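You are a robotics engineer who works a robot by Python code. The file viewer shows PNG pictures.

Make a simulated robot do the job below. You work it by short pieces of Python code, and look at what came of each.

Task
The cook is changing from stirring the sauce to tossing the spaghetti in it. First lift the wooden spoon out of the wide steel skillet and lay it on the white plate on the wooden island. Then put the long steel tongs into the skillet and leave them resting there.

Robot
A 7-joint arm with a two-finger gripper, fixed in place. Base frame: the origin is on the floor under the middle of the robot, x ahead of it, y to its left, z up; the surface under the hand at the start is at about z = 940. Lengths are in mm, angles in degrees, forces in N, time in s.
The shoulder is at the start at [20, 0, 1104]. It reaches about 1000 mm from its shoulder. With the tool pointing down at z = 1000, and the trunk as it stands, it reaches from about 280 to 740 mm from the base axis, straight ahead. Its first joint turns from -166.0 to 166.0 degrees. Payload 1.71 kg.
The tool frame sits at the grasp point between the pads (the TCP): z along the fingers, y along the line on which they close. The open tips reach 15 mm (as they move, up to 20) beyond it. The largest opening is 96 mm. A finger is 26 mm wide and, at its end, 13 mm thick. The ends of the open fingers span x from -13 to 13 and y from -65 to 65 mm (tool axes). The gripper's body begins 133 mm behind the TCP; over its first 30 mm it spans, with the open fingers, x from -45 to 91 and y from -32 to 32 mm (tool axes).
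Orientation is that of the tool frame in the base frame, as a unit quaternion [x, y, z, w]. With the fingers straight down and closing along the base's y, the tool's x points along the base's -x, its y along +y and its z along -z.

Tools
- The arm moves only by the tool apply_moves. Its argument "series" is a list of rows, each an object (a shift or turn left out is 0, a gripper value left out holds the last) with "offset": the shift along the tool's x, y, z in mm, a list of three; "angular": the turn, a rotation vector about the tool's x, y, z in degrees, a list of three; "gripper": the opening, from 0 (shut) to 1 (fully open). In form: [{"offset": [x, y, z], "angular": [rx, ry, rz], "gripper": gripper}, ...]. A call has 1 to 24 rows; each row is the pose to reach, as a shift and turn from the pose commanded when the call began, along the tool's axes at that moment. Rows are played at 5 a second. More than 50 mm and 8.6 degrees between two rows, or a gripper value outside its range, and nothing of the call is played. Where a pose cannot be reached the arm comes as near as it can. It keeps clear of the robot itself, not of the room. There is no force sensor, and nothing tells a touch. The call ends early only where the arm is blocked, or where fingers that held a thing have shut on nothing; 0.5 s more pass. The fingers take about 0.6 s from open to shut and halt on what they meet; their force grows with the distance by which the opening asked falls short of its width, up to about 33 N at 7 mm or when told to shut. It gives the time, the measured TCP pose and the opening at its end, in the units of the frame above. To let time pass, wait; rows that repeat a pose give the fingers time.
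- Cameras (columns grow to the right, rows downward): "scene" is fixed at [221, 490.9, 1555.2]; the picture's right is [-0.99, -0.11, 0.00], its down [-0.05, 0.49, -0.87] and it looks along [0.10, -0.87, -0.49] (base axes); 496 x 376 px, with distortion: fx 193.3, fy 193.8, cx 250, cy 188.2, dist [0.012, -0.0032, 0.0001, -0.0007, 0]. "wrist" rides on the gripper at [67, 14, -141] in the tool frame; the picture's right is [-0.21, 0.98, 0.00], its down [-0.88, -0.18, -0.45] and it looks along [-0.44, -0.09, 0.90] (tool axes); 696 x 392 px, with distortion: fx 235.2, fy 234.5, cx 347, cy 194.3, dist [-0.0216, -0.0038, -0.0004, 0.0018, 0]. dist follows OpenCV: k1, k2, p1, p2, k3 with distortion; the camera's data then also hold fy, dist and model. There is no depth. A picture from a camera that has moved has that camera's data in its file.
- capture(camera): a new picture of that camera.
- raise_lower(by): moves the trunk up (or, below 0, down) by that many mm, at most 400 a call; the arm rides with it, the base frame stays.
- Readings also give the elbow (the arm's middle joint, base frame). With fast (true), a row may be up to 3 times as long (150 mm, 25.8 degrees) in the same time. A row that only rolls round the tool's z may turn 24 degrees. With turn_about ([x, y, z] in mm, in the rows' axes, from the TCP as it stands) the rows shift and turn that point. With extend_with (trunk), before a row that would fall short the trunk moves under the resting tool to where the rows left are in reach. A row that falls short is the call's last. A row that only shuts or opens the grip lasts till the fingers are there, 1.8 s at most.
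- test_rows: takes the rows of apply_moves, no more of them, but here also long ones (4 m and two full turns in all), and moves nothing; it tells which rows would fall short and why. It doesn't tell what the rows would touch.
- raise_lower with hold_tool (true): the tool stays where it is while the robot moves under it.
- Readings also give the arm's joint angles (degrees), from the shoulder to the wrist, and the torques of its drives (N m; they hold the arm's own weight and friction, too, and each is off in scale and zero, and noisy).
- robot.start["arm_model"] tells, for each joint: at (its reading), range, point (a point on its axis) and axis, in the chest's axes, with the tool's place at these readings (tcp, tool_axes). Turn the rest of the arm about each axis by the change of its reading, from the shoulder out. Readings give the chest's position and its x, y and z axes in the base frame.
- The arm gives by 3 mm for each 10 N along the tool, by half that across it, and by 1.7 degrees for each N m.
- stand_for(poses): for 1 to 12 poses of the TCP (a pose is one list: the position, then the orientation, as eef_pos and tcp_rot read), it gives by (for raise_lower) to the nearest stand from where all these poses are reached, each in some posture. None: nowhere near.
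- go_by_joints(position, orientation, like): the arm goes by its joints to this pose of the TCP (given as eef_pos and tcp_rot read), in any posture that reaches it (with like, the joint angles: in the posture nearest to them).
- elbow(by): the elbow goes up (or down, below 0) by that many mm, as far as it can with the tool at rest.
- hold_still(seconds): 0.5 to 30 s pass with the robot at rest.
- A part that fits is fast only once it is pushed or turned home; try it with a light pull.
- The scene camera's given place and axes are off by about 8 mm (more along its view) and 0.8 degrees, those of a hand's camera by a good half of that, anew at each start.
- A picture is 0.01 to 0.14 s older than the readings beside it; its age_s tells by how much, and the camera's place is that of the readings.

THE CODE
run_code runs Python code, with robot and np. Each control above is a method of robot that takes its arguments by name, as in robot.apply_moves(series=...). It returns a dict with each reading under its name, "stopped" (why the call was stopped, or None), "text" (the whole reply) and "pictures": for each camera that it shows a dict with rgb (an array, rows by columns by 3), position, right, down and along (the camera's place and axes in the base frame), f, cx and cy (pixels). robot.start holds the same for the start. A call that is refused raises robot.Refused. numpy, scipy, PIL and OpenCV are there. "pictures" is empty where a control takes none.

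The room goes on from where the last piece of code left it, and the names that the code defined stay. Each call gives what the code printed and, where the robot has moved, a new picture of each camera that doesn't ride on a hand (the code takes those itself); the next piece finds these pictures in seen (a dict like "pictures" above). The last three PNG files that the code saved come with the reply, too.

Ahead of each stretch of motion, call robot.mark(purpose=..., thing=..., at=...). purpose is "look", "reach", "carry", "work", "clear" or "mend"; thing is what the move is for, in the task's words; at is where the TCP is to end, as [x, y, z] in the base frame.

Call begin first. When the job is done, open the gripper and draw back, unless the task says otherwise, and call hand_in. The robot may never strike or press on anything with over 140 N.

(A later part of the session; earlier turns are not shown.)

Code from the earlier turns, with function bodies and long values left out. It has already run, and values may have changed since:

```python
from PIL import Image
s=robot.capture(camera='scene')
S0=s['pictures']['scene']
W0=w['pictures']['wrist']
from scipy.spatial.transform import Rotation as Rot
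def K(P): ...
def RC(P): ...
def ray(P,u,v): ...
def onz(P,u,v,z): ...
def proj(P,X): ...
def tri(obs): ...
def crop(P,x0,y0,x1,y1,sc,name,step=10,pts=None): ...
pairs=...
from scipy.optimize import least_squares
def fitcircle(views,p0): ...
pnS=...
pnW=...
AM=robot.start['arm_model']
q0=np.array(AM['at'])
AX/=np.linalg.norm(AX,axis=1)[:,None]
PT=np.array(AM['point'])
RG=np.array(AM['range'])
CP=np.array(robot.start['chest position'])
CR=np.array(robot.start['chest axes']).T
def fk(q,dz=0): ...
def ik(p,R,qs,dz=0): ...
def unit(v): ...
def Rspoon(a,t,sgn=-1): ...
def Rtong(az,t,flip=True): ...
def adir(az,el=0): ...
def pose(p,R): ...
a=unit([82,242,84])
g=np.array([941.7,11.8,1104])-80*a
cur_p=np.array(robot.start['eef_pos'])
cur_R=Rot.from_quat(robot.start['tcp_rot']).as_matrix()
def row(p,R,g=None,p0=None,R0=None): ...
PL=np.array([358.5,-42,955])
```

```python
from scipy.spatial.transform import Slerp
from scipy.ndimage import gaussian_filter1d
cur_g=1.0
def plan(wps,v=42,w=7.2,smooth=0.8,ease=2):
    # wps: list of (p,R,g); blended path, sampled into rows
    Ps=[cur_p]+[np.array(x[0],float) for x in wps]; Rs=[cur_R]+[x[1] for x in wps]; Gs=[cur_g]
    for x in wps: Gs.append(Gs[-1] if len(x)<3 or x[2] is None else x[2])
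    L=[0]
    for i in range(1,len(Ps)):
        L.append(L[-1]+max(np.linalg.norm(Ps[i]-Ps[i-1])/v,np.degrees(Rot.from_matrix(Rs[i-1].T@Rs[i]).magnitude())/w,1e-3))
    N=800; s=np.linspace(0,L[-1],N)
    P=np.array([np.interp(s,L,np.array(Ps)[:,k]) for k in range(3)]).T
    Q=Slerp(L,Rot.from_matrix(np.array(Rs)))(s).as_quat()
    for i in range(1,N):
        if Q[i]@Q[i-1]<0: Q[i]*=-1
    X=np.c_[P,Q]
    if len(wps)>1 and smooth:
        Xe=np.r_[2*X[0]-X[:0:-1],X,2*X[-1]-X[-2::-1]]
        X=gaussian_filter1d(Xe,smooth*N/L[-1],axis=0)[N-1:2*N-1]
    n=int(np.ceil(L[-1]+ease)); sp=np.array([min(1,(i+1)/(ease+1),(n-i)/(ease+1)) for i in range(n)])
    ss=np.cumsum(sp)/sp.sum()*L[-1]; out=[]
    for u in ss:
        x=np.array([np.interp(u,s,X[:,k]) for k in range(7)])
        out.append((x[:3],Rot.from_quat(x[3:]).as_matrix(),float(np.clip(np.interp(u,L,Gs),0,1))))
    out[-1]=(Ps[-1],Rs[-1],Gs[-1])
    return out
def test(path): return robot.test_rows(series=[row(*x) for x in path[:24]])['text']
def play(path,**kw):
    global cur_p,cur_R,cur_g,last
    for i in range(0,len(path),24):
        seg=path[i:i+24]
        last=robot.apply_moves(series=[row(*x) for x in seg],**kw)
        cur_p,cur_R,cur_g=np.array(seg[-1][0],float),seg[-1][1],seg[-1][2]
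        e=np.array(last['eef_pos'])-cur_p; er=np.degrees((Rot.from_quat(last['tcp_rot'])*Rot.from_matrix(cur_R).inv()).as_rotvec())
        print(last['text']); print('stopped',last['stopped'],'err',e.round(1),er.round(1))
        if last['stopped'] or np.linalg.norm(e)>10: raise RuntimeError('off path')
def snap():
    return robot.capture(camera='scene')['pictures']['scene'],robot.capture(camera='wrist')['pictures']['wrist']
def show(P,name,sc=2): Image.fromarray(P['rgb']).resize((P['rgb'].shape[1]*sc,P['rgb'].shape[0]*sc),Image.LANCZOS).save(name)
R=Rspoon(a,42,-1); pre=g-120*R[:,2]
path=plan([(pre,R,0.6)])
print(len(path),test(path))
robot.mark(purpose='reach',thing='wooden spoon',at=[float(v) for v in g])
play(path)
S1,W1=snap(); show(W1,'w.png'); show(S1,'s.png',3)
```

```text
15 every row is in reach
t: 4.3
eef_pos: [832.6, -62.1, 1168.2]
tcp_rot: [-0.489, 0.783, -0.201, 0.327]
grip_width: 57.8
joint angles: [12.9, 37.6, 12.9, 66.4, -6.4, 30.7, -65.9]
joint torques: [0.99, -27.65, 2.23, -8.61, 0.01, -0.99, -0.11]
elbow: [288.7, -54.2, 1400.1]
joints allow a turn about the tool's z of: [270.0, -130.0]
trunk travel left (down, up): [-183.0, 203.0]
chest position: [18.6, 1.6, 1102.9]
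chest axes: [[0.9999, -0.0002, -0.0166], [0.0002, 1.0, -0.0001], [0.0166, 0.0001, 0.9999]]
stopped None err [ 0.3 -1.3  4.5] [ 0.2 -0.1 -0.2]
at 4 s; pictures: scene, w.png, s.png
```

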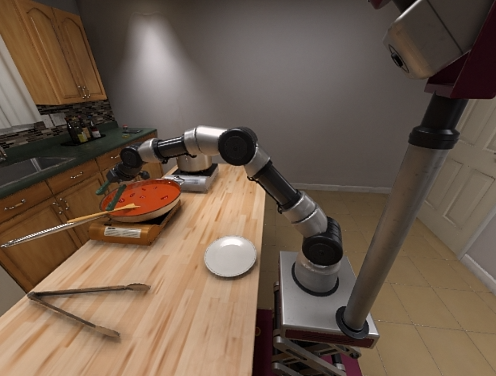

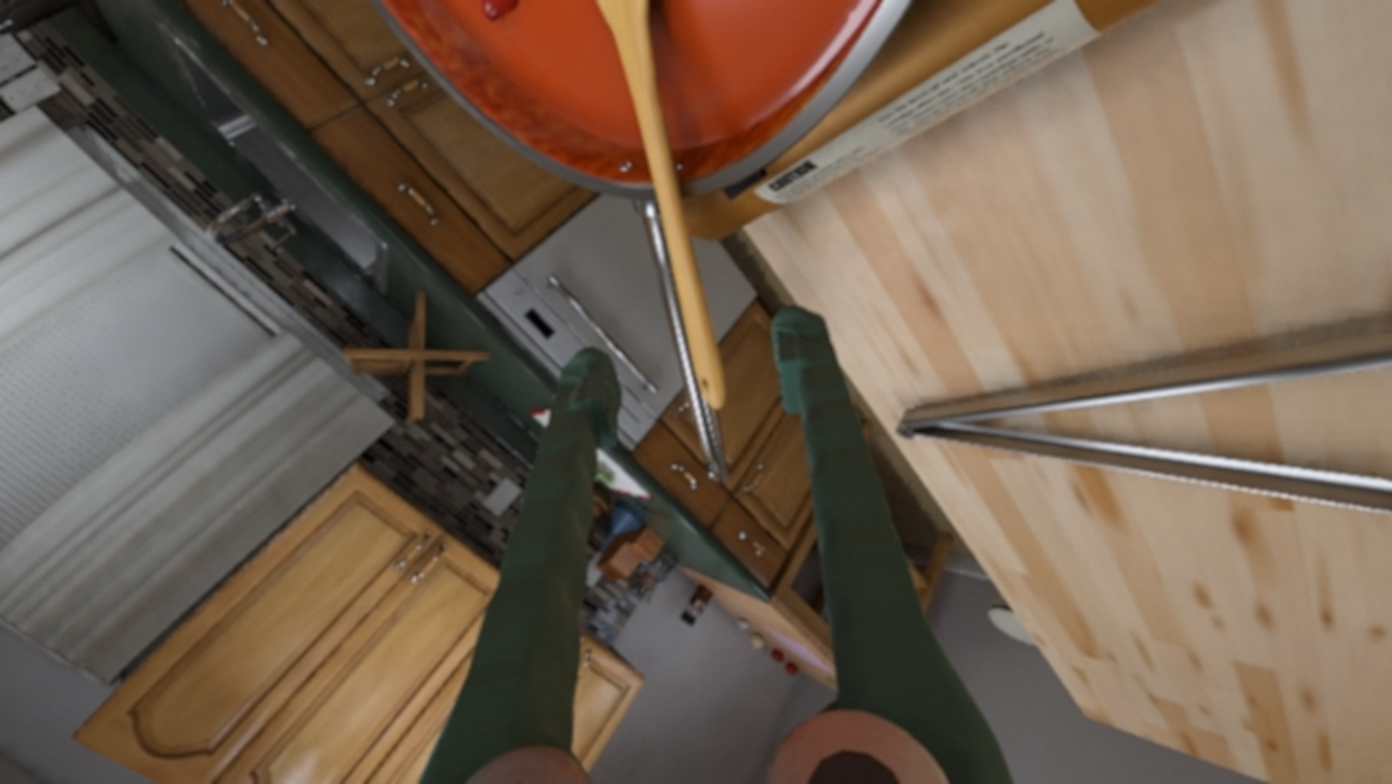

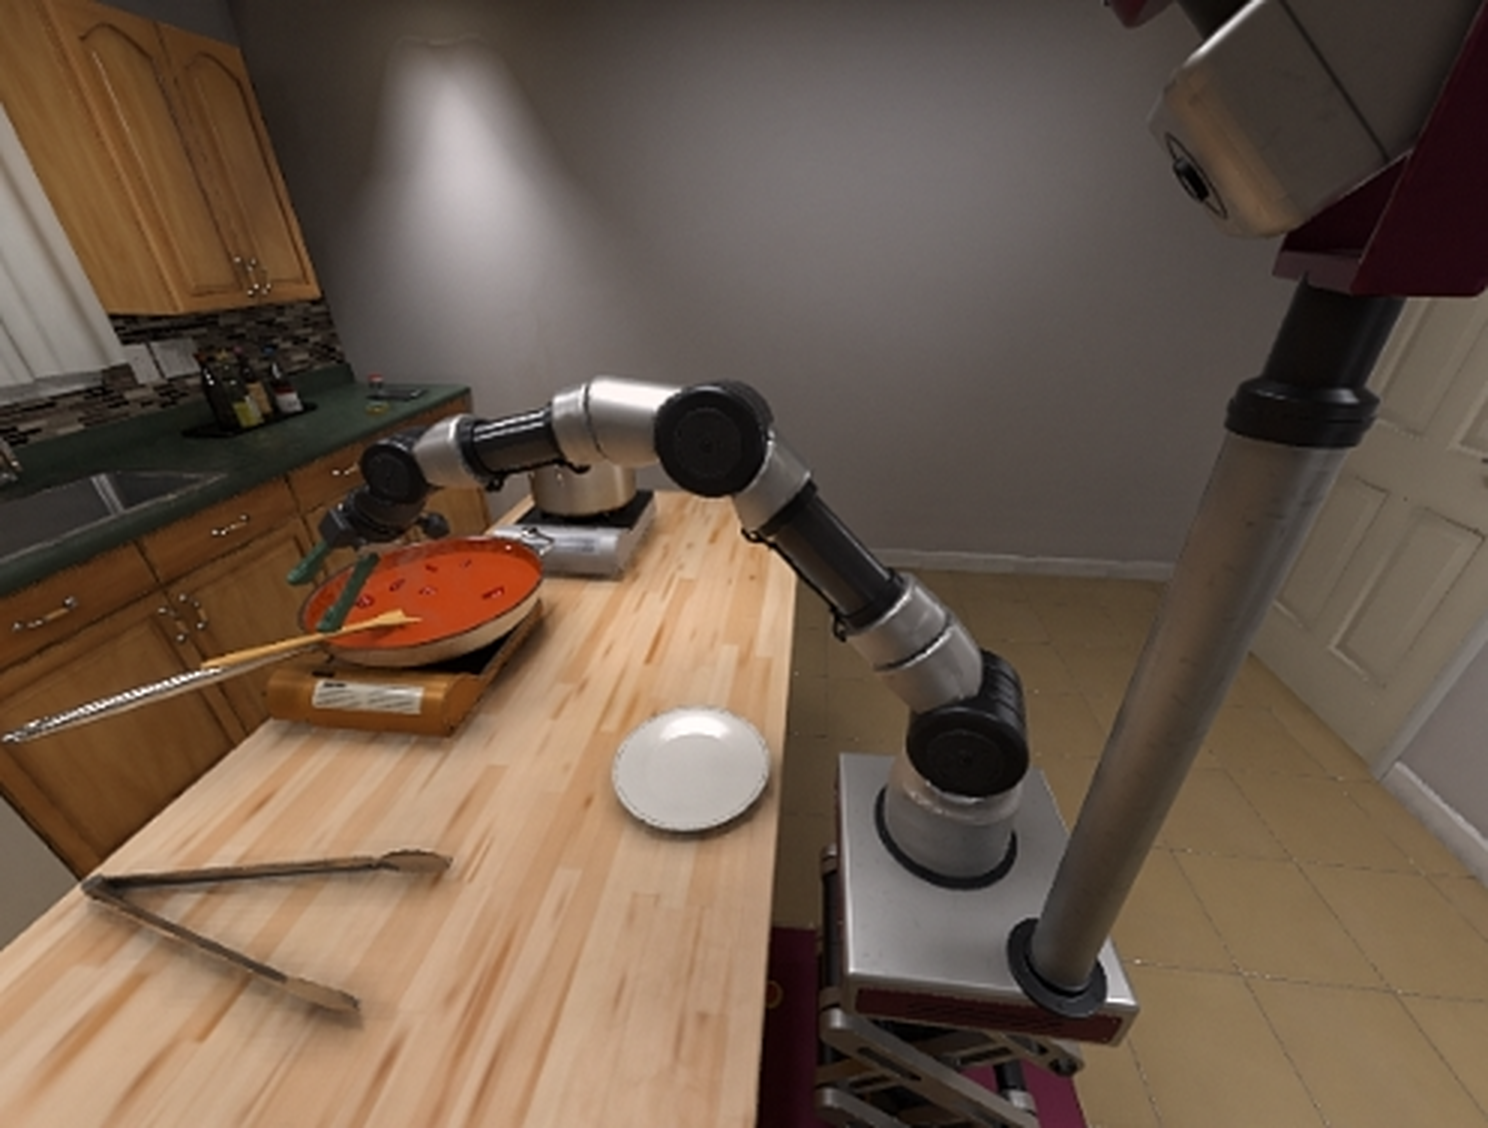

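```python
E=np.array([941.7,11.8,1104])
print(fk(last['joint angles'])[0])
def tp(r=None):
    r=last if r is None else r
    return np.array(r['eef_pos']),Rot.from_quat(r['tcp_rot']).as_matrix()
p1,R1=tp(); L1=last
tips=[p1+R1@np.array([x,sg*y,17]) for sg in(-1,1) for y in (28.9,41.9) for x in(-13,13)]
crop(W1,260,60,440,260,6,'a.png',pts=[E-k*a for k in range(0,200,20)]+tips+[[1066.1,125.4,1086.7]])
crop(S1,50,160,160,240,12,'b.png',pts=tips)
crop(W1,430,140,696,280,5,'c.png',pts=[[958.3,194.3,958.8]])
print(W1['position'],p1+R1@[67,14,-141])
```

```text
[ 812.98934923  -60.43627502 1181.62885952]
[ 702.3 -115.6 1236.5] [ 703.1404286  -116.78312624 1237.59722672]
at 4 s; pictures: a.png, b.png, c.png
```

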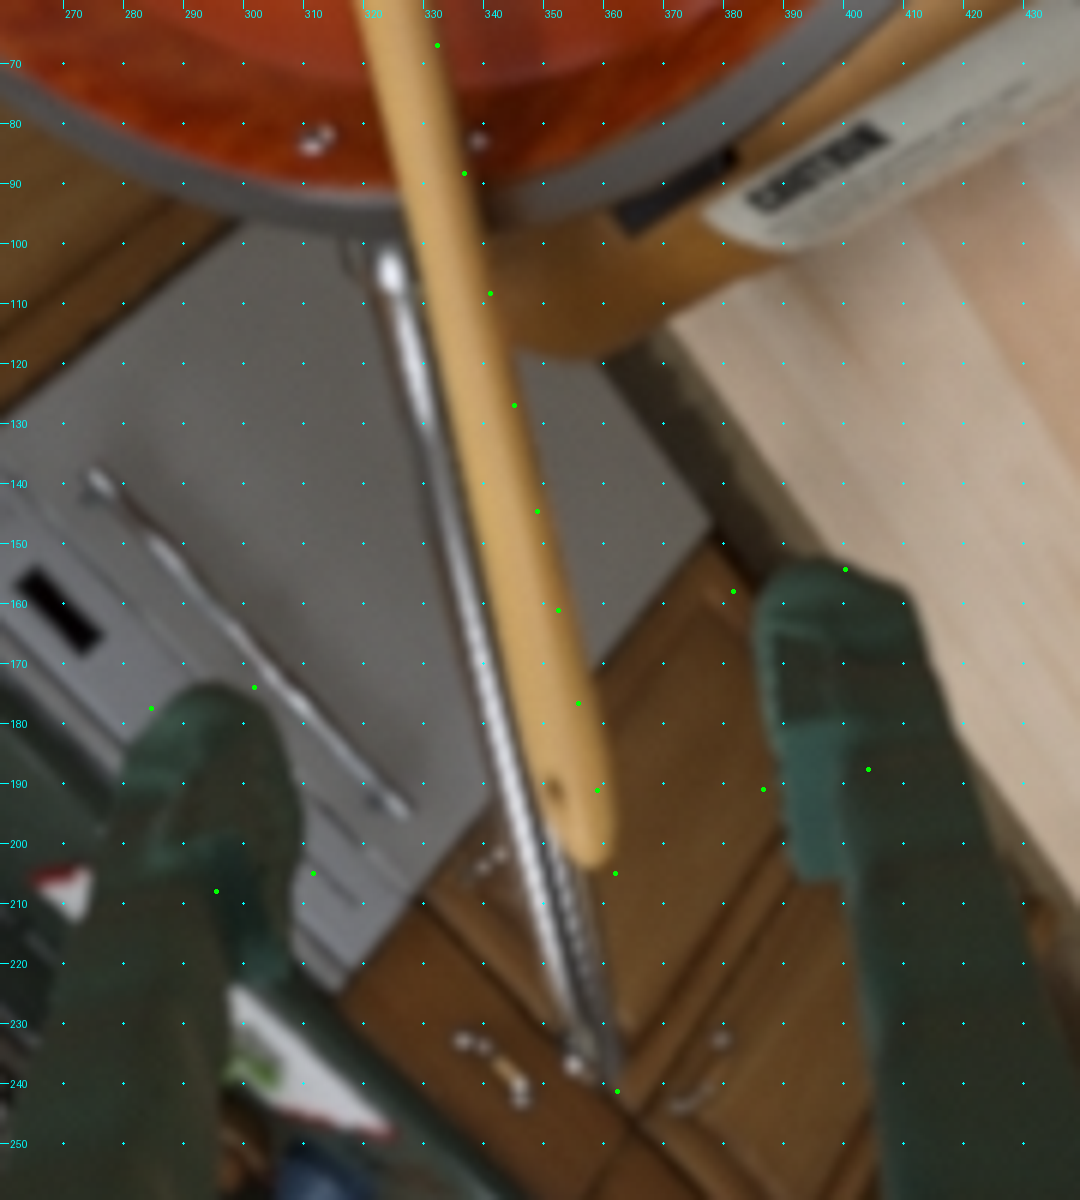

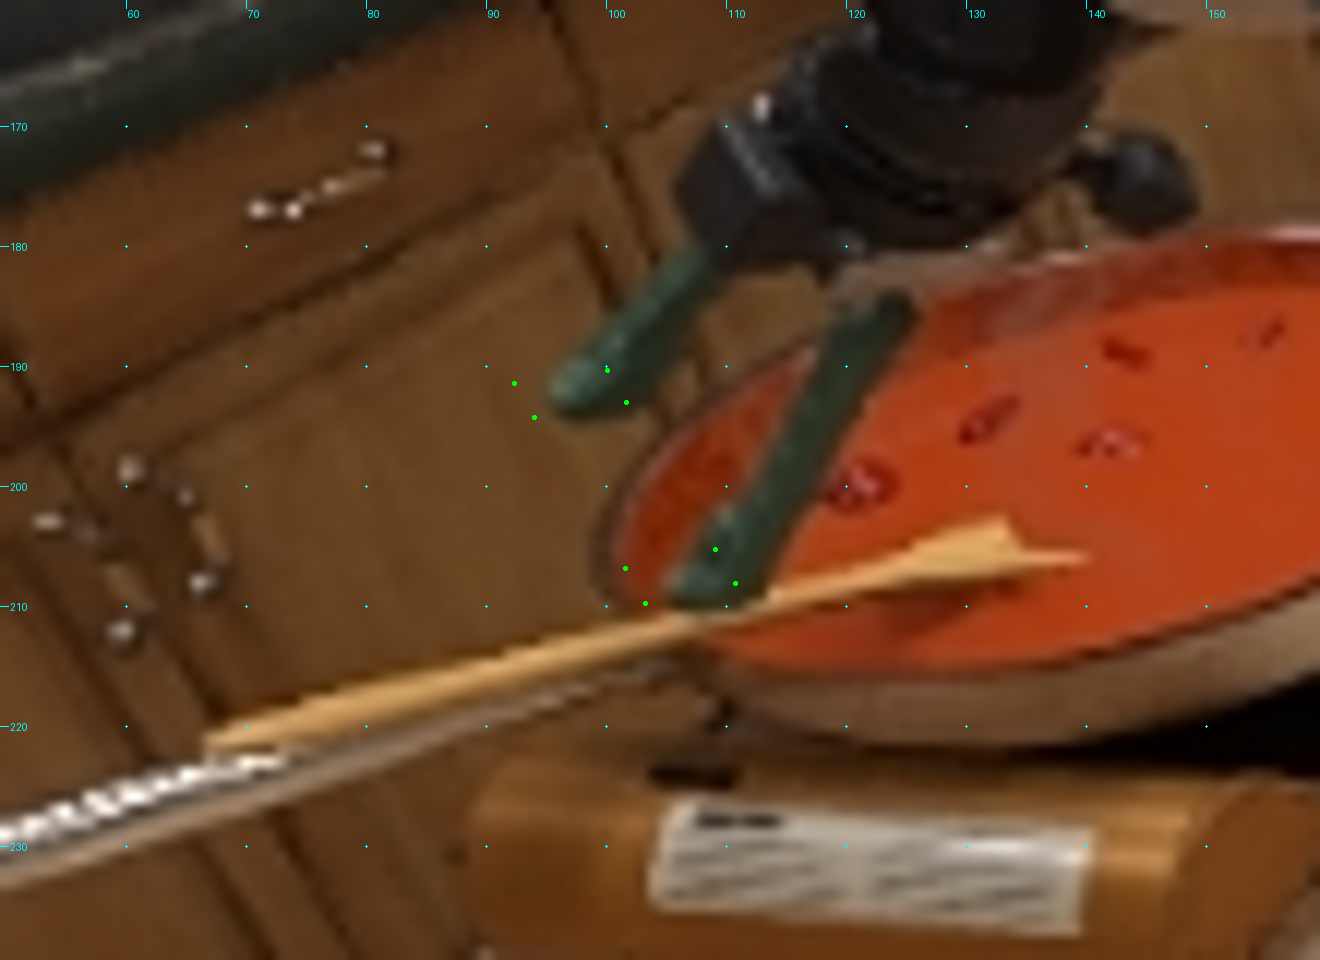

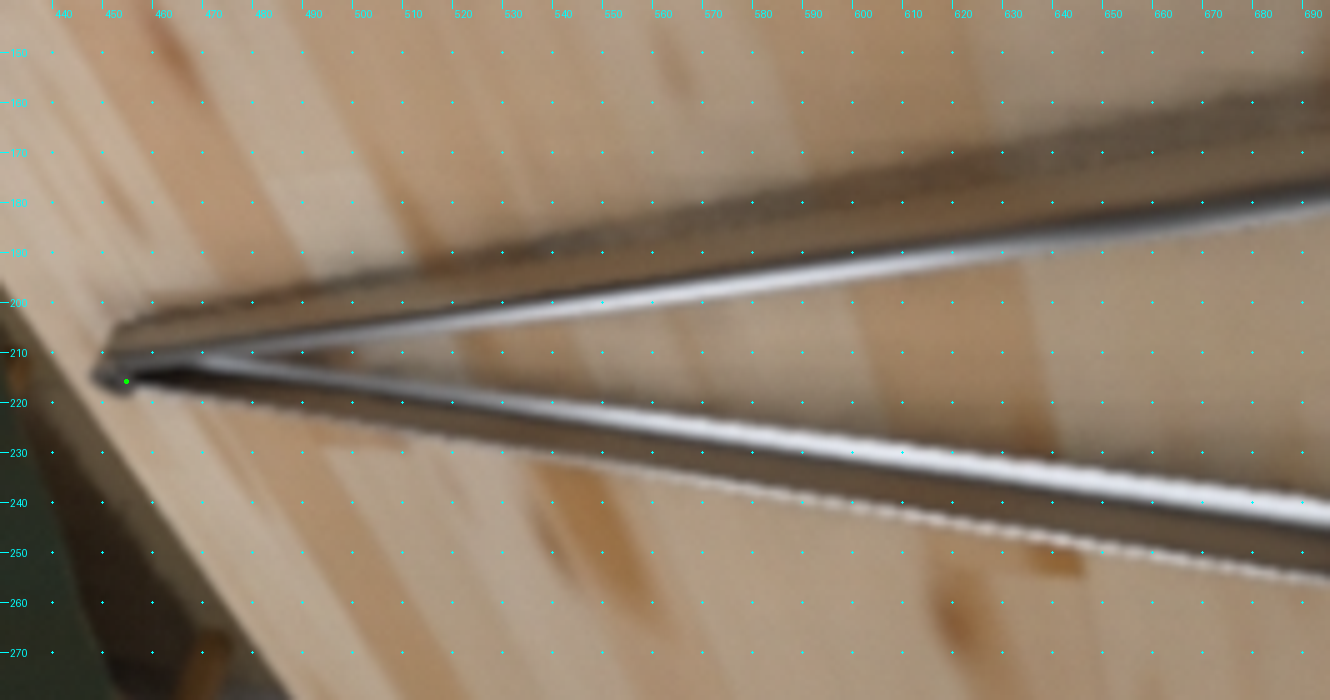

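```python
crop(W1,220,0,580,125,4,'a.png')
crop(W0,230,130,470,250,6,'b.png',pts=[np.array(robot.start['eef_pos'])+Rot.from_quat(robot.start['tcp_rot']).as_matrix()@np.array([x,sg*y,z]) for sg in(-1,1) for y in (48,) for x in(-13,13) for z in (15,-15)])
def corr(P,c):
    Q=dict(P); Rc=RC(P); U,_,Vt=np.linalg.svd(Rc); Rc=U@Vt
    Q['position']=np.array(P['position'])+Rc@c[:3]; R2=Rc@Rot.from_rotvec(np.radians(c[3:])).as_matrix()
    Q['right'],Q['down'],Q['along']=R2.T; return Q
views={'S':S0,'W0':W0,'W1':W1}
obs={k:{'S':v[0],'W0':v[1]} for k,v in pairs.items()}
obs['spoon_end']['W1']=(358.5,203.7); obs['panh_end']['W1']=(359,240); obs['hinge']['W1']=(451.5,215); obs['t3']['W1']=(250,1)
obs['hole']={'W0':(503.5,304),'W1':(351.5,191)}; obs['knot']={'S':(195.5,266.7),'W0':(492,106.8)}
obs['lab1']={'S':(105,226),'W1':(377,95)}; obs['lab2']={'S':(139.5,237.3),'W1':(549,18)}
known=[('S',[422,-305.2+56,1363.9-15],(220,140)),('S',[422,-305.2-56,1363.9-15],(226,133.5)),('S',p1+R1@[0,-35,10],(98.8,191.8)),('S',p1+R1@[0,35,10],(109,207.5))]
print([ (proj(views[v],X).round(1),uv) for v,X,uv in known])
def bundle(skip=()):
    ks=[k for k in obs if k not in skip]; X0=np.array([tri([(views[v],*uv) for v,uv in obs[k].items()])[0] for k in ks])
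    def res(x,pr=False):
        V={n:corr(P,x[:6] if n[0]=='S' else x[6:12]) for n,P in views.items()}; X=x[12:].reshape(-1,3)
        r=list(x[:12]/np.array([5,5,8,.5,.5,.5,3,3,4,.3,.3,.3]))
        for k,Xk in zip(ks,X):
            e=[proj(V[v],Xk)[0]-uv for v,uv in obs[k].items()]; r+=list(np.ravel(e)/0.7)
            if pr: print(k,Xk.round(1),np.round(np.ravel(e),1))
        for v,Xk,uv in known:
            e=proj(V[v],Xk)[0]-uv; r+=list(e/0.7)
            if pr: print('known',e.round(1))
        return r
    o=least_squares(res,np.r_[np.zeros(12),X0.ravel()],loss='soft_l1',f_scale=2); res(o.x,True); print(o.x[:12].round(2))
    return o.x[:6],o.x[6:12],dict(zip(ks,o.x[12:].reshape(-1,3)))
cS,cW,XP=bundle()
```

```text
[(array([[219.8, 139.1]]), (220, 140)), (array([[226. , 132.3]]), (226, 133.5)), (array([[ 97.9, 191.3]]), (98.8, 191.8)), (array([[107. , 206.4]]), (109, 207.5))]
spoon_end [ 949.3   12.1 1105.2] [-0.1 -0.1 -0.4 -0.3 -0.   0.2]
sp_a [ 841.  -222.1 1020.3] [0.1 0.1 0.  0.1]
sp_b [ 891.1 -241.3 1021.7] [0.1 0.1 0.  0. ]
panh_end [1076.4  126.  1088.5] [-0.3 -0.5 -0.4  0.2  0.5 -0. ]
t1 [ 762.  -309.3 1021.1] [-0.2 -0.1 -0.  -0.1]
t2 [ 880.1 -302.9 1023. ] [-0. -0. -0. -0.]
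t3 [ 971.6 -253.8 1022.2] [-1.4  0.7  0.6  0.4 -0.  -0.5]
t4 [ 941.5 -312.5 1027.4] [-0.1 -0.2 -0.  -0.1]
t5 [ 922.2 -379.  1022.8] [-0.1 -0.1 -0.  -0.1]
t6 [ 862.6 -399.2 1024.4] [0.2 0.2 0.  0.1]
hinge [966.1 197.1 958.5] [ 0.4  0.3  0.3  0.2 -0.2 -0.1]
tipA [597.1 131.9 959. ] [-0.4 -0.2 -0.1 -0.3]
tipB [600.3 272.7 958.9] [0. 0. 0. 0.]
corner [  238.5 -1017.2   930.3] [ 0.4 -0.2  0.1  0.1]
hole [ 934.6  -13.5 1108.5] [-0.3  0.1  0.1  0.2]
knot [481.1  24.5 936.5] [0.3 0.1 0.1 0.2]
lab1 [ 906.5  -78.  1009.4] [ 0.7  0.5 -0.2  0.2]
lab2 [746.6 -54.6 985.3] [-0.3 -0.   0.  -0. ]
known [0.1 0.1]
known [ 0.2 -0.2]
known [0.8 0.2]
known [-0.3 -0.6]
[ 1.04 -1.51 -7.73  0.03 -0.07  0.1   0.01  2.41 -4.98 -0.02 -0.13  0.17]
at 4 s; pictures: a.png, b.png
```

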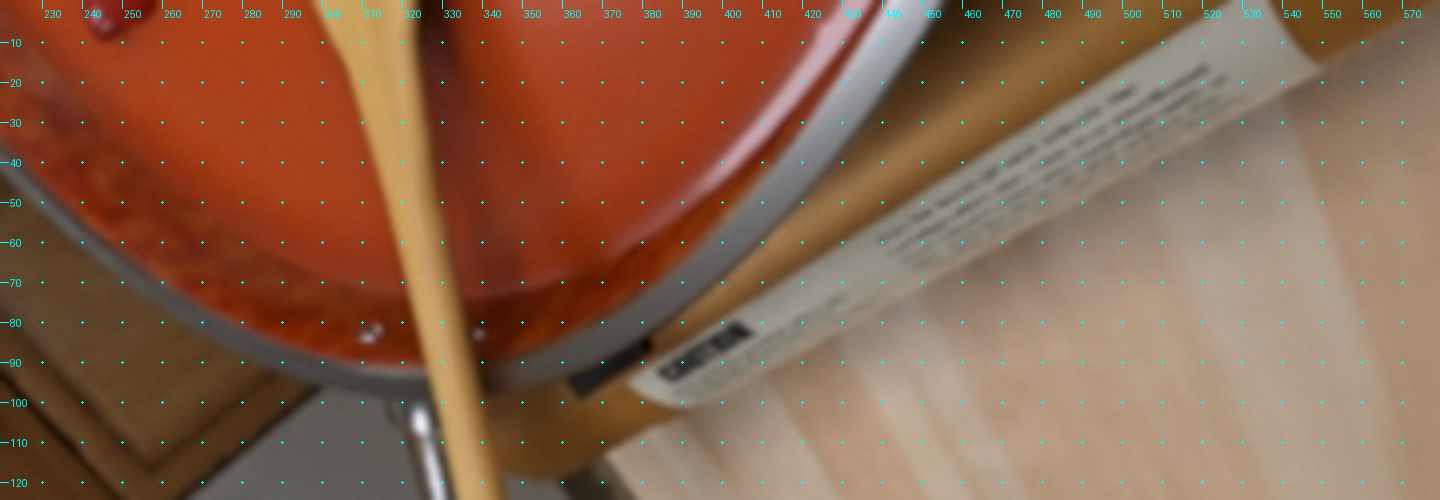

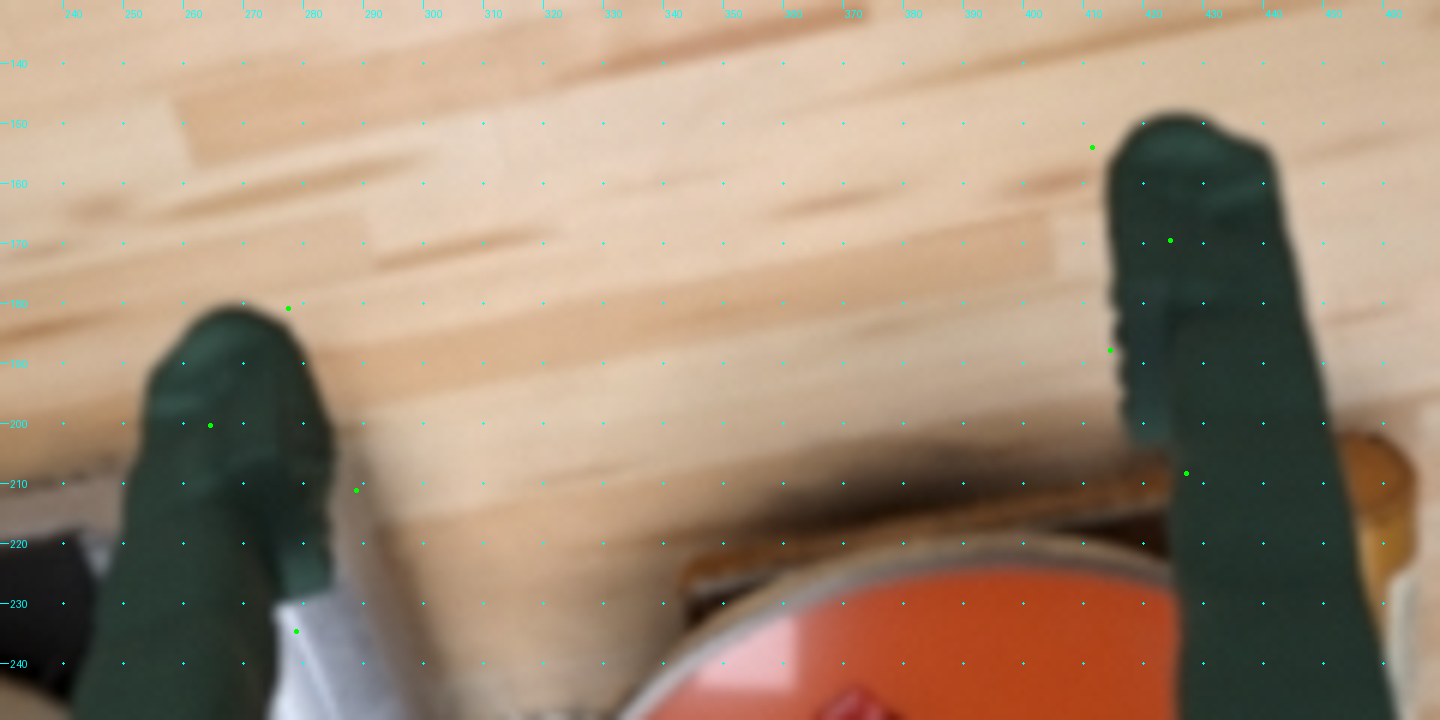

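```python
del obs['t3']['W1']
cS,cW,XP=bundle()
cSS=lambda P:corr(P,cS); cWW=lambda P:corr(P,cW)
def raytoplane(P,uv,Q,l1,l2):
    o,d=ray(P,*uv); o2,d1=ray(Q,*l1); _,d2=ray(Q,*l2); n=np.cross(d1,d2)
    return o+d*((o2-o)@n)/(d@n)
for uv in [(326.5,60),(335,100),(343.5,140),(352.7,180)]:
    X=raytoplane(cWW(W1),uv,cSS(S0),(75,219),(115,209.1)); print('spoon',X.round(1),(R1.T@(X-p1)).round(1))
for uv in [(324,100),(332,130),(341,170)]:
    X=raytoplane(cWW(W1),uv,cSS(S0),(75,222.8),(102,216)); print('panh',X.round(1),(R1.T@(X-p1)).round(1))
pnW1=[(225,43),(260,73),(290,89),(320,95),(350,92.5),(380,78),(410,47),(440,10)]
print(fitcircle([(cSS(S0),pnS),(cWW(W0),pnW),(cWW(W1),pnW1)],[840,-290,1050,170]))
for uv in pnW1[2:6]:
    X=onz(cWW(W1),*uv,1055); print('rim',X.round(1),(R1.T@(X-p1)).round(1))
```

```text
spoon_end [ 947.9   11.4 1105.8] [-0.1 -0.  -0.2 -0.2 -0.1  0.2]
sp_a [ 839.9 -222.  1021.3] [0.1 0.1 0.  0.1]
sp_b [ 889.7 -241.  1022.9] [0.1 0.1 0.  0.1]
panh_end [1074.7  125.1 1089. ] [-0.2 -0.3 -0.3  0.1  0.4  0. ]
t1 [ 761.1 -308.7 1022.4] [-0.2 -0.1 -0.  -0.1]
t2 [ 878.5 -302.3 1024.3] [-0. -0. -0. -0.]
t3 [ 962.8 -255.4 1027.2] [-0. -0. -0. -0.]
t4 [ 939.5 -311.8 1028.8] [-0.1 -0.1 -0.  -0.1]
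t5 [ 920.1 -377.7 1024.4] [-0. -0. -0. -0.]
t6 [ 860.8 -397.8 1026. ] [0.2 0.2 0.  0.1]
hinge [965.5 195.7 959.8] [ 0.3  0.3  0.4  0.4 -0.1 -0.2]
tipA [597.8 130.6 959.1] [-0.3 -0.2 -0.1 -0.3]
tipB [601.1 271.1 958.9] [0.1 0.  0.  0.1]
corner [  242.1 -1011.2   931. ] [-0.  0. -0. -0.]
hole [ 930.   -15.3 1111.1] [-0.1  0.   0.   0. ]
knot [482.3  23.4 936.6] [0.2 0.1 0.  0.1]
lab1 [ 905.   -77.3 1012.4] [ 0.4  0.3 -0.1  0.1]
lab2 [748.6 -54.2 986.9] [-1.  -0.   0.1 -0.1]
known [0.1 0. ]
known [ 0.2 -0.3]
known [0.6 0.4]
known [-0.5 -0.4]
[-0.22 -1.13 -5.95  0.05 -0.04  0.17 -0.25  2.15 -1.71 -0.1  -0.03  0.16]
spoon [ 889.3 -138.9 1059.6] [ 85.8  -0.9 116.4]
spoon [ 902.4 -105.6 1070.3] [ 48.5  -1.3 118.3]
spoon [ 917.5  -67.1 1082.7] [  5.3  -1.8 120.5]
spoon [ 933.1  -21.8 1098. ] [-45.   -1.4 121. ]
panh [ 972.5 -112.1 1026.8] [ 46.5 -21.  198.7]
panh [ 981.6  -74.8 1041.2] [  5.6 -19.5 195.2]
panh [1002.9  -19.3 1060. ] [-56.7 -20.5 197.3]
(array([ 847.7, -277.6, 1055.4,  181. ]), array([-0.9, -0.1,  0.5,  0.5, -0.4, -0.9, -1.1, -1.5, -0.3, -0.2, -0.1,
        0.1,  0. , -0.6, -1. , -1.1, -0.2,  0.5,  1.5,  1.5,  0.8,  1. ,
        0.1, -0.3, -0.4, -0.1, -0. ,  0.3, -0.1,  0.5,  0.7,  0.1,  1.1,
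        1.1, -2.1, -0.4]))
rim [ 977.1 -149.1 1055. ] [ 69.4 -58.2 181.9]
rim [ 936.5 -119.5 1055. ] [ 55.3 -19.4 153.2]
rim [ 894.3 -101.4 1055. ] [ 52.   15.4 123.4]
rim [ 852.5  -95.7 1055. ] [59.8 44.4 93.8]
at 4 s; pictures: none, as the robot has not moved
```

```python
gp=p1+R1@np.array([2,-1.8,116.5]); Rg=cur_R.copy()
path=plan([(gp,Rg,0.42)],v=28)
t=test(path); print(len(path),t)
assert 'every row' in t
robot.mark(purpose='reach',thing='wooden spoon',at=[float(v) for v in gp])
play(path)
S2,W2=snap(); show(W2,'w.png'); p2,R2=tp()
crop(S2,40,170,150,250,12,'b.png')
```

```text
7 every row is in reach
t: 6.2
eef_pos: [915.8, -64.9, 1090.1]
tcp_rot: [-0.492, 0.783, -0.202, 0.324]
grip_width: 40.1
joint angles: [9.3, 56.8, 11.9, 41.7, -8.1, 36.4, -66.7]
joint torques: [0.0, -32.9, 1.4, -8.37, 0.03, -0.99, 0.04]
elbow: [370.4, -51.4, 1291.8]
joints allow a turn about the tool's z of: [250.0, -110.0]
trunk travel left (down, up): [-183.0, 203.0]
chest position: [18.7, 1.3, 1102.9]
chest axes: [[0.9999, -0.0002, -0.0167], [0.0002, 1.0, 0.0001], [0.0167, -0.0001, 0.9999]]
stopped None err [ 0.1 -0.8  3.5] [-0.2  0.2 -0. ]
at 6 s; pictures: scene, w.png, b.png
```

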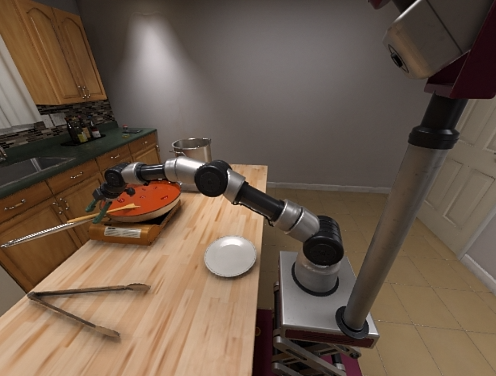

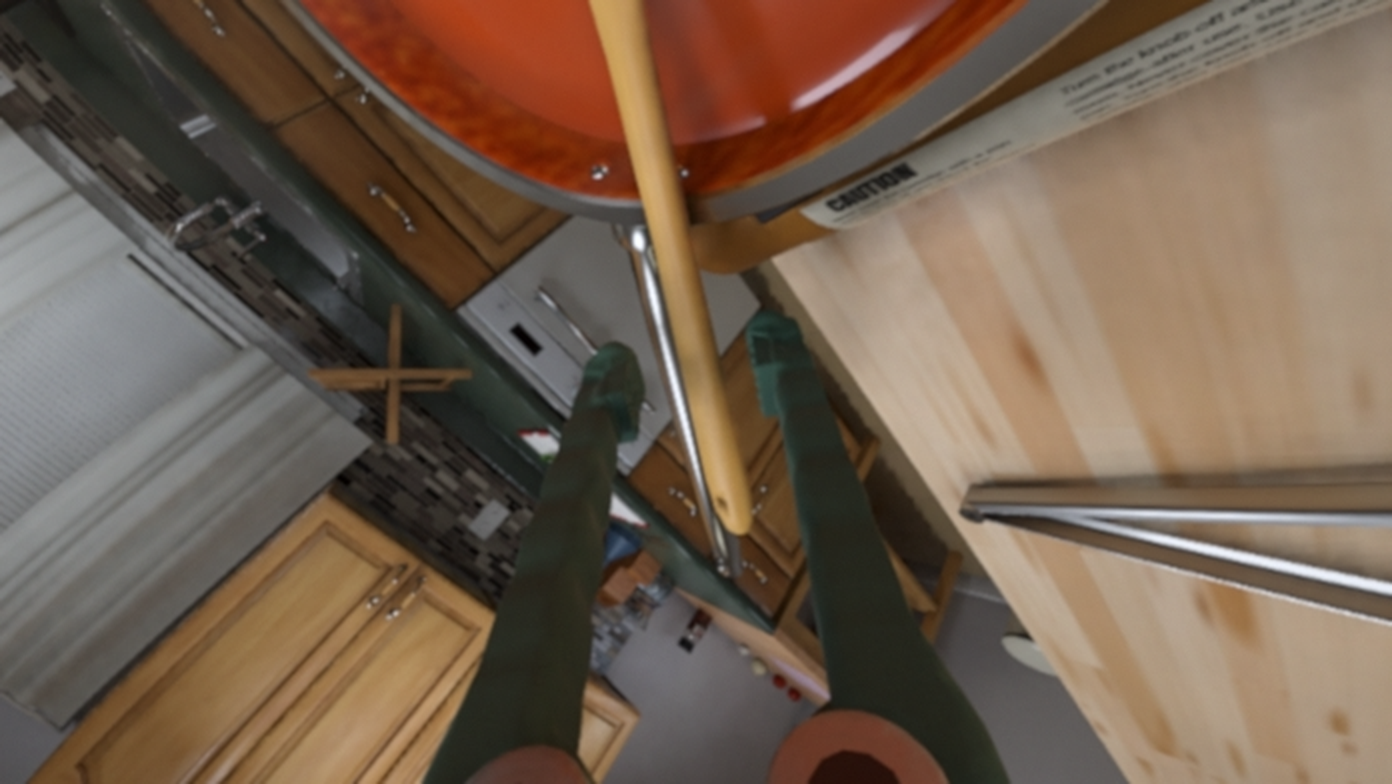

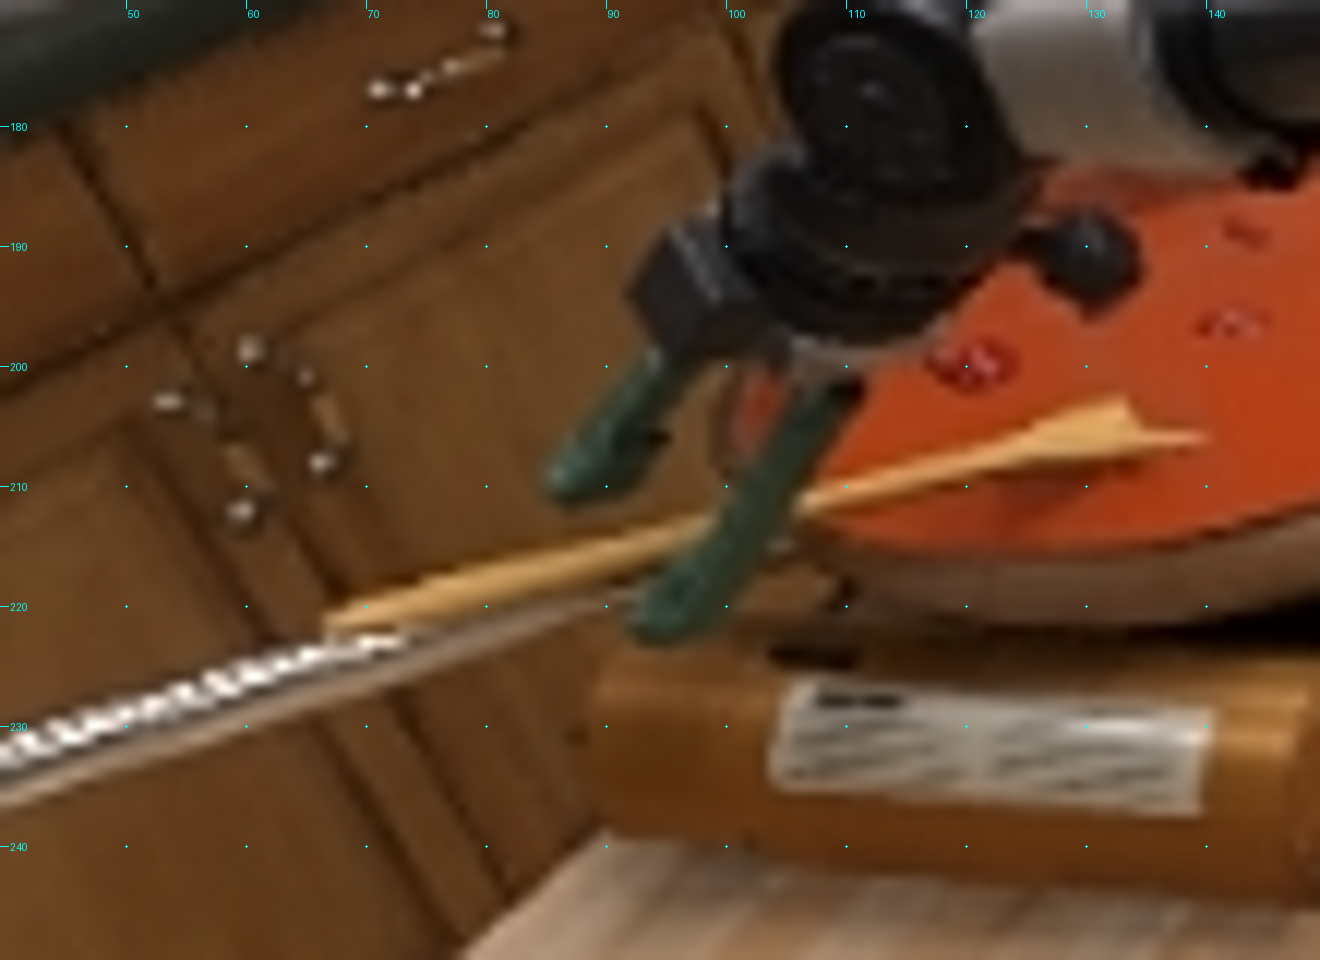

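```python
views['W2']=W2
obs['spoon_end']['W2']=(370,267); obs['hole']['W2']=(361,251.5); obs['hinge']['W2']=(483,256)
obs['riv1']={'W1':(312,83),'W2':(299.5,86.5)}; obs['riv2']={'W1':(339,83),'W2':(342,86.5)}; obs['lab1']['W2']=(400,105)
known+=[('S',p2+R2@[0,-26.5,10],(88.5,208.8)),('S',p2+R2@[0,26.5,10],(96,220.2))]
cS,cW,XP=bundle()
for k in('spoon_end','hole'): print(k,(R2.T@(XP[k]-p2)).round(1), (R2.T@(tri([(cWW(views[v]),*obs[k][v]) for v in('W1','W2')])[0]-p2)).round(1))
print(R2.T@(np.array([917.5,-67.1,1082.7])-p2)); print(W2['position']-(p2+R2@[67,14,-141]))
crop(cWW(W2),270,130,430,290,7,'a.png',pts=[p2+R2@[0,0,z] for z in(-10,0,10)])
```

```text
spoon_end [ 946.8   11.4 1106.5] [ 0.1 -0.  -0.3 -0.3 -0.4  0.6  0.2 -0.2]
sp_a [ 840.1 -222.  1022.4] [0.1 0.1 0.  0.1]
sp_b [ 889.9 -241.  1024.1] [0. 0. 0. 0.]
panh_end [1073.8  125.2 1089.6] [-0.2 -0.3 -0.3  0.1  0.3  0.1]
t1 [ 761.5 -308.7 1023.4] [-0.2 -0.2 -0.  -0.1]
t2 [ 878.9 -302.2 1025.6] [-0.1 -0.1 -0.  -0.1]
t3 [ 963.  -255.2 1028.7] [-0.1 -0.1 -0.  -0.1]
t4 [ 939.8 -311.6 1030.3] [-0.2 -0.2 -0.  -0.2]
t5 [ 920.7 -377.6 1026. ] [-0.1 -0.1 -0.  -0.1]
t6 [ 861.5 -397.8 1027.4] [0.1 0.1 0.  0.1]
hinge [965.3 195.1 961.2] [ 0.1  0.1  0.7  0.7 -0.5  0.2  0.6 -0.6]
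tipA [598.  129.4 958.6] [-0.3 -0.1 -0.1 -0.2]
tipB [601.3 269.9 957.7] [0.2 0.1 0.1 0.2]
corner [  243.2 -1015.2   930.9] [ 0.1 -0.   0.   0. ]
hole [ 938.4  -11.3 1105.7] [-0.2  0.1 -0.1  0.1  0.1 -0. ]
knot [482.7  22.2 936.2] [0.2 0.1 0.  0.1]
lab1 [ 906.6  -77.6 1011.2] [ 0.2  0.6 -1.   0.1  0.4  0. ]
lab2 [748.4 -54.8 987.3] [-0.9 -0.   0.1 -0.1]
riv1 [ 928.8 -133.9 1059.1] [ 0.1  0.3 -0.  -0.2]
riv2 [ 943.  -115.4 1014.7] [-0.2  0.4  0.2 -0.3]
known [0.2 0. ]
known [ 0.3 -0.3]
known [0.6 0.5]
known [-0.6 -0.2]
known [0.8 0.4]
known [-0.3 -0.2]
[ 0.58 -0.27 -4.68  0.13 -0.12  0.19  1.27  0.67 -1.9  -0.35 -0.19  0.02]
spoon_end [-83.3   2.9  10.5] [-81.2   3.3   8.2]
hole [-60.1  -1.1   5. ] [-59.7  -1.    4.6]
[3.74162696 2.65290744 6.43834682]
[-0.23967299  0.19820188  0.91342168]
at 6 s; pictures: a.png
```

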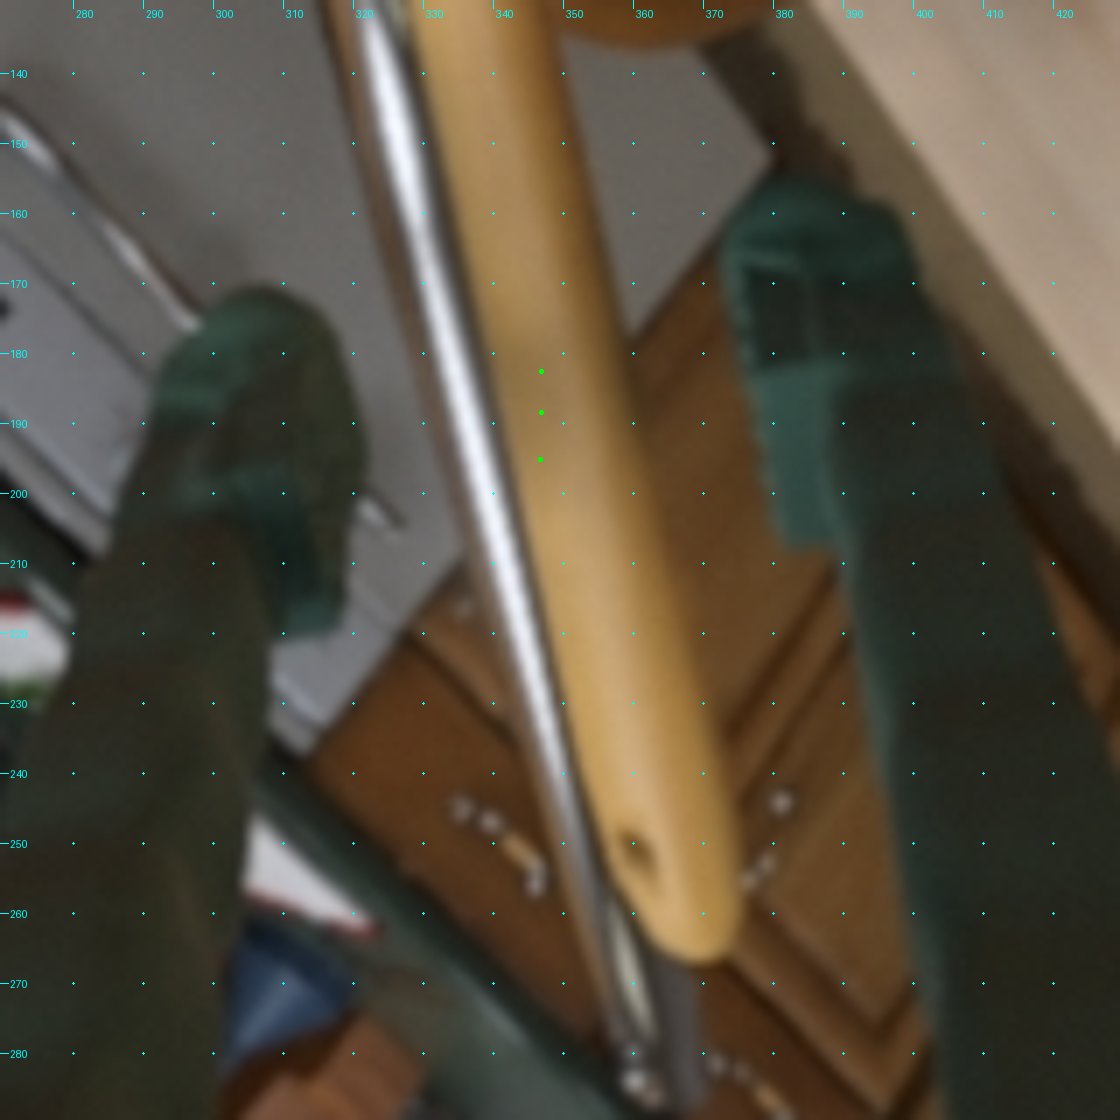

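```python
gp2=cur_p+cur_R@np.array([0,1.5,4])
robot.mark(purpose='reach',thing='wooden spoon',at=[float(v) for v in gp2])
play([(gp2,Rg,0.32),(gp2,Rg,0.2),(gp2,Rg,0.0)])
S3,W3=snap(); show(W3,'w.png'); p3,R3=tp()
crop(S3,40,170,150,250,12,'b.png')
```

```text
t: 7.4
eef_pos: [919.0, -64.1, 1085.8]
tcp_rot: [-0.491, 0.782, -0.203, 0.326]
grip_width: 8.5
joint angles: [9.2, 57.1, 11.8, 41.8, -8.1, 35.7, -66.5]
joint torques: [-0.02, -33.3, 1.5, -9.62, 0.13, -0.92, -0.17]
elbow: [373.5, -52.1, 1291.1]
joints allow a turn about the tool's z of: [250.0, -110.0]
trunk travel left (down, up): [-183.0, 203.0]
chest position: [18.9, 1.5, 1102.9]
chest axes: [[0.9999, -0.0002, -0.017], [0.0002, 1.0, 0.0], [0.017, 0.0, 0.9999]]
stopped None err [ 1.4 -0.7  3. ] [-0.1 -0.1 -0.1]
at 7 s; pictures: scene, w.png, b.png
```

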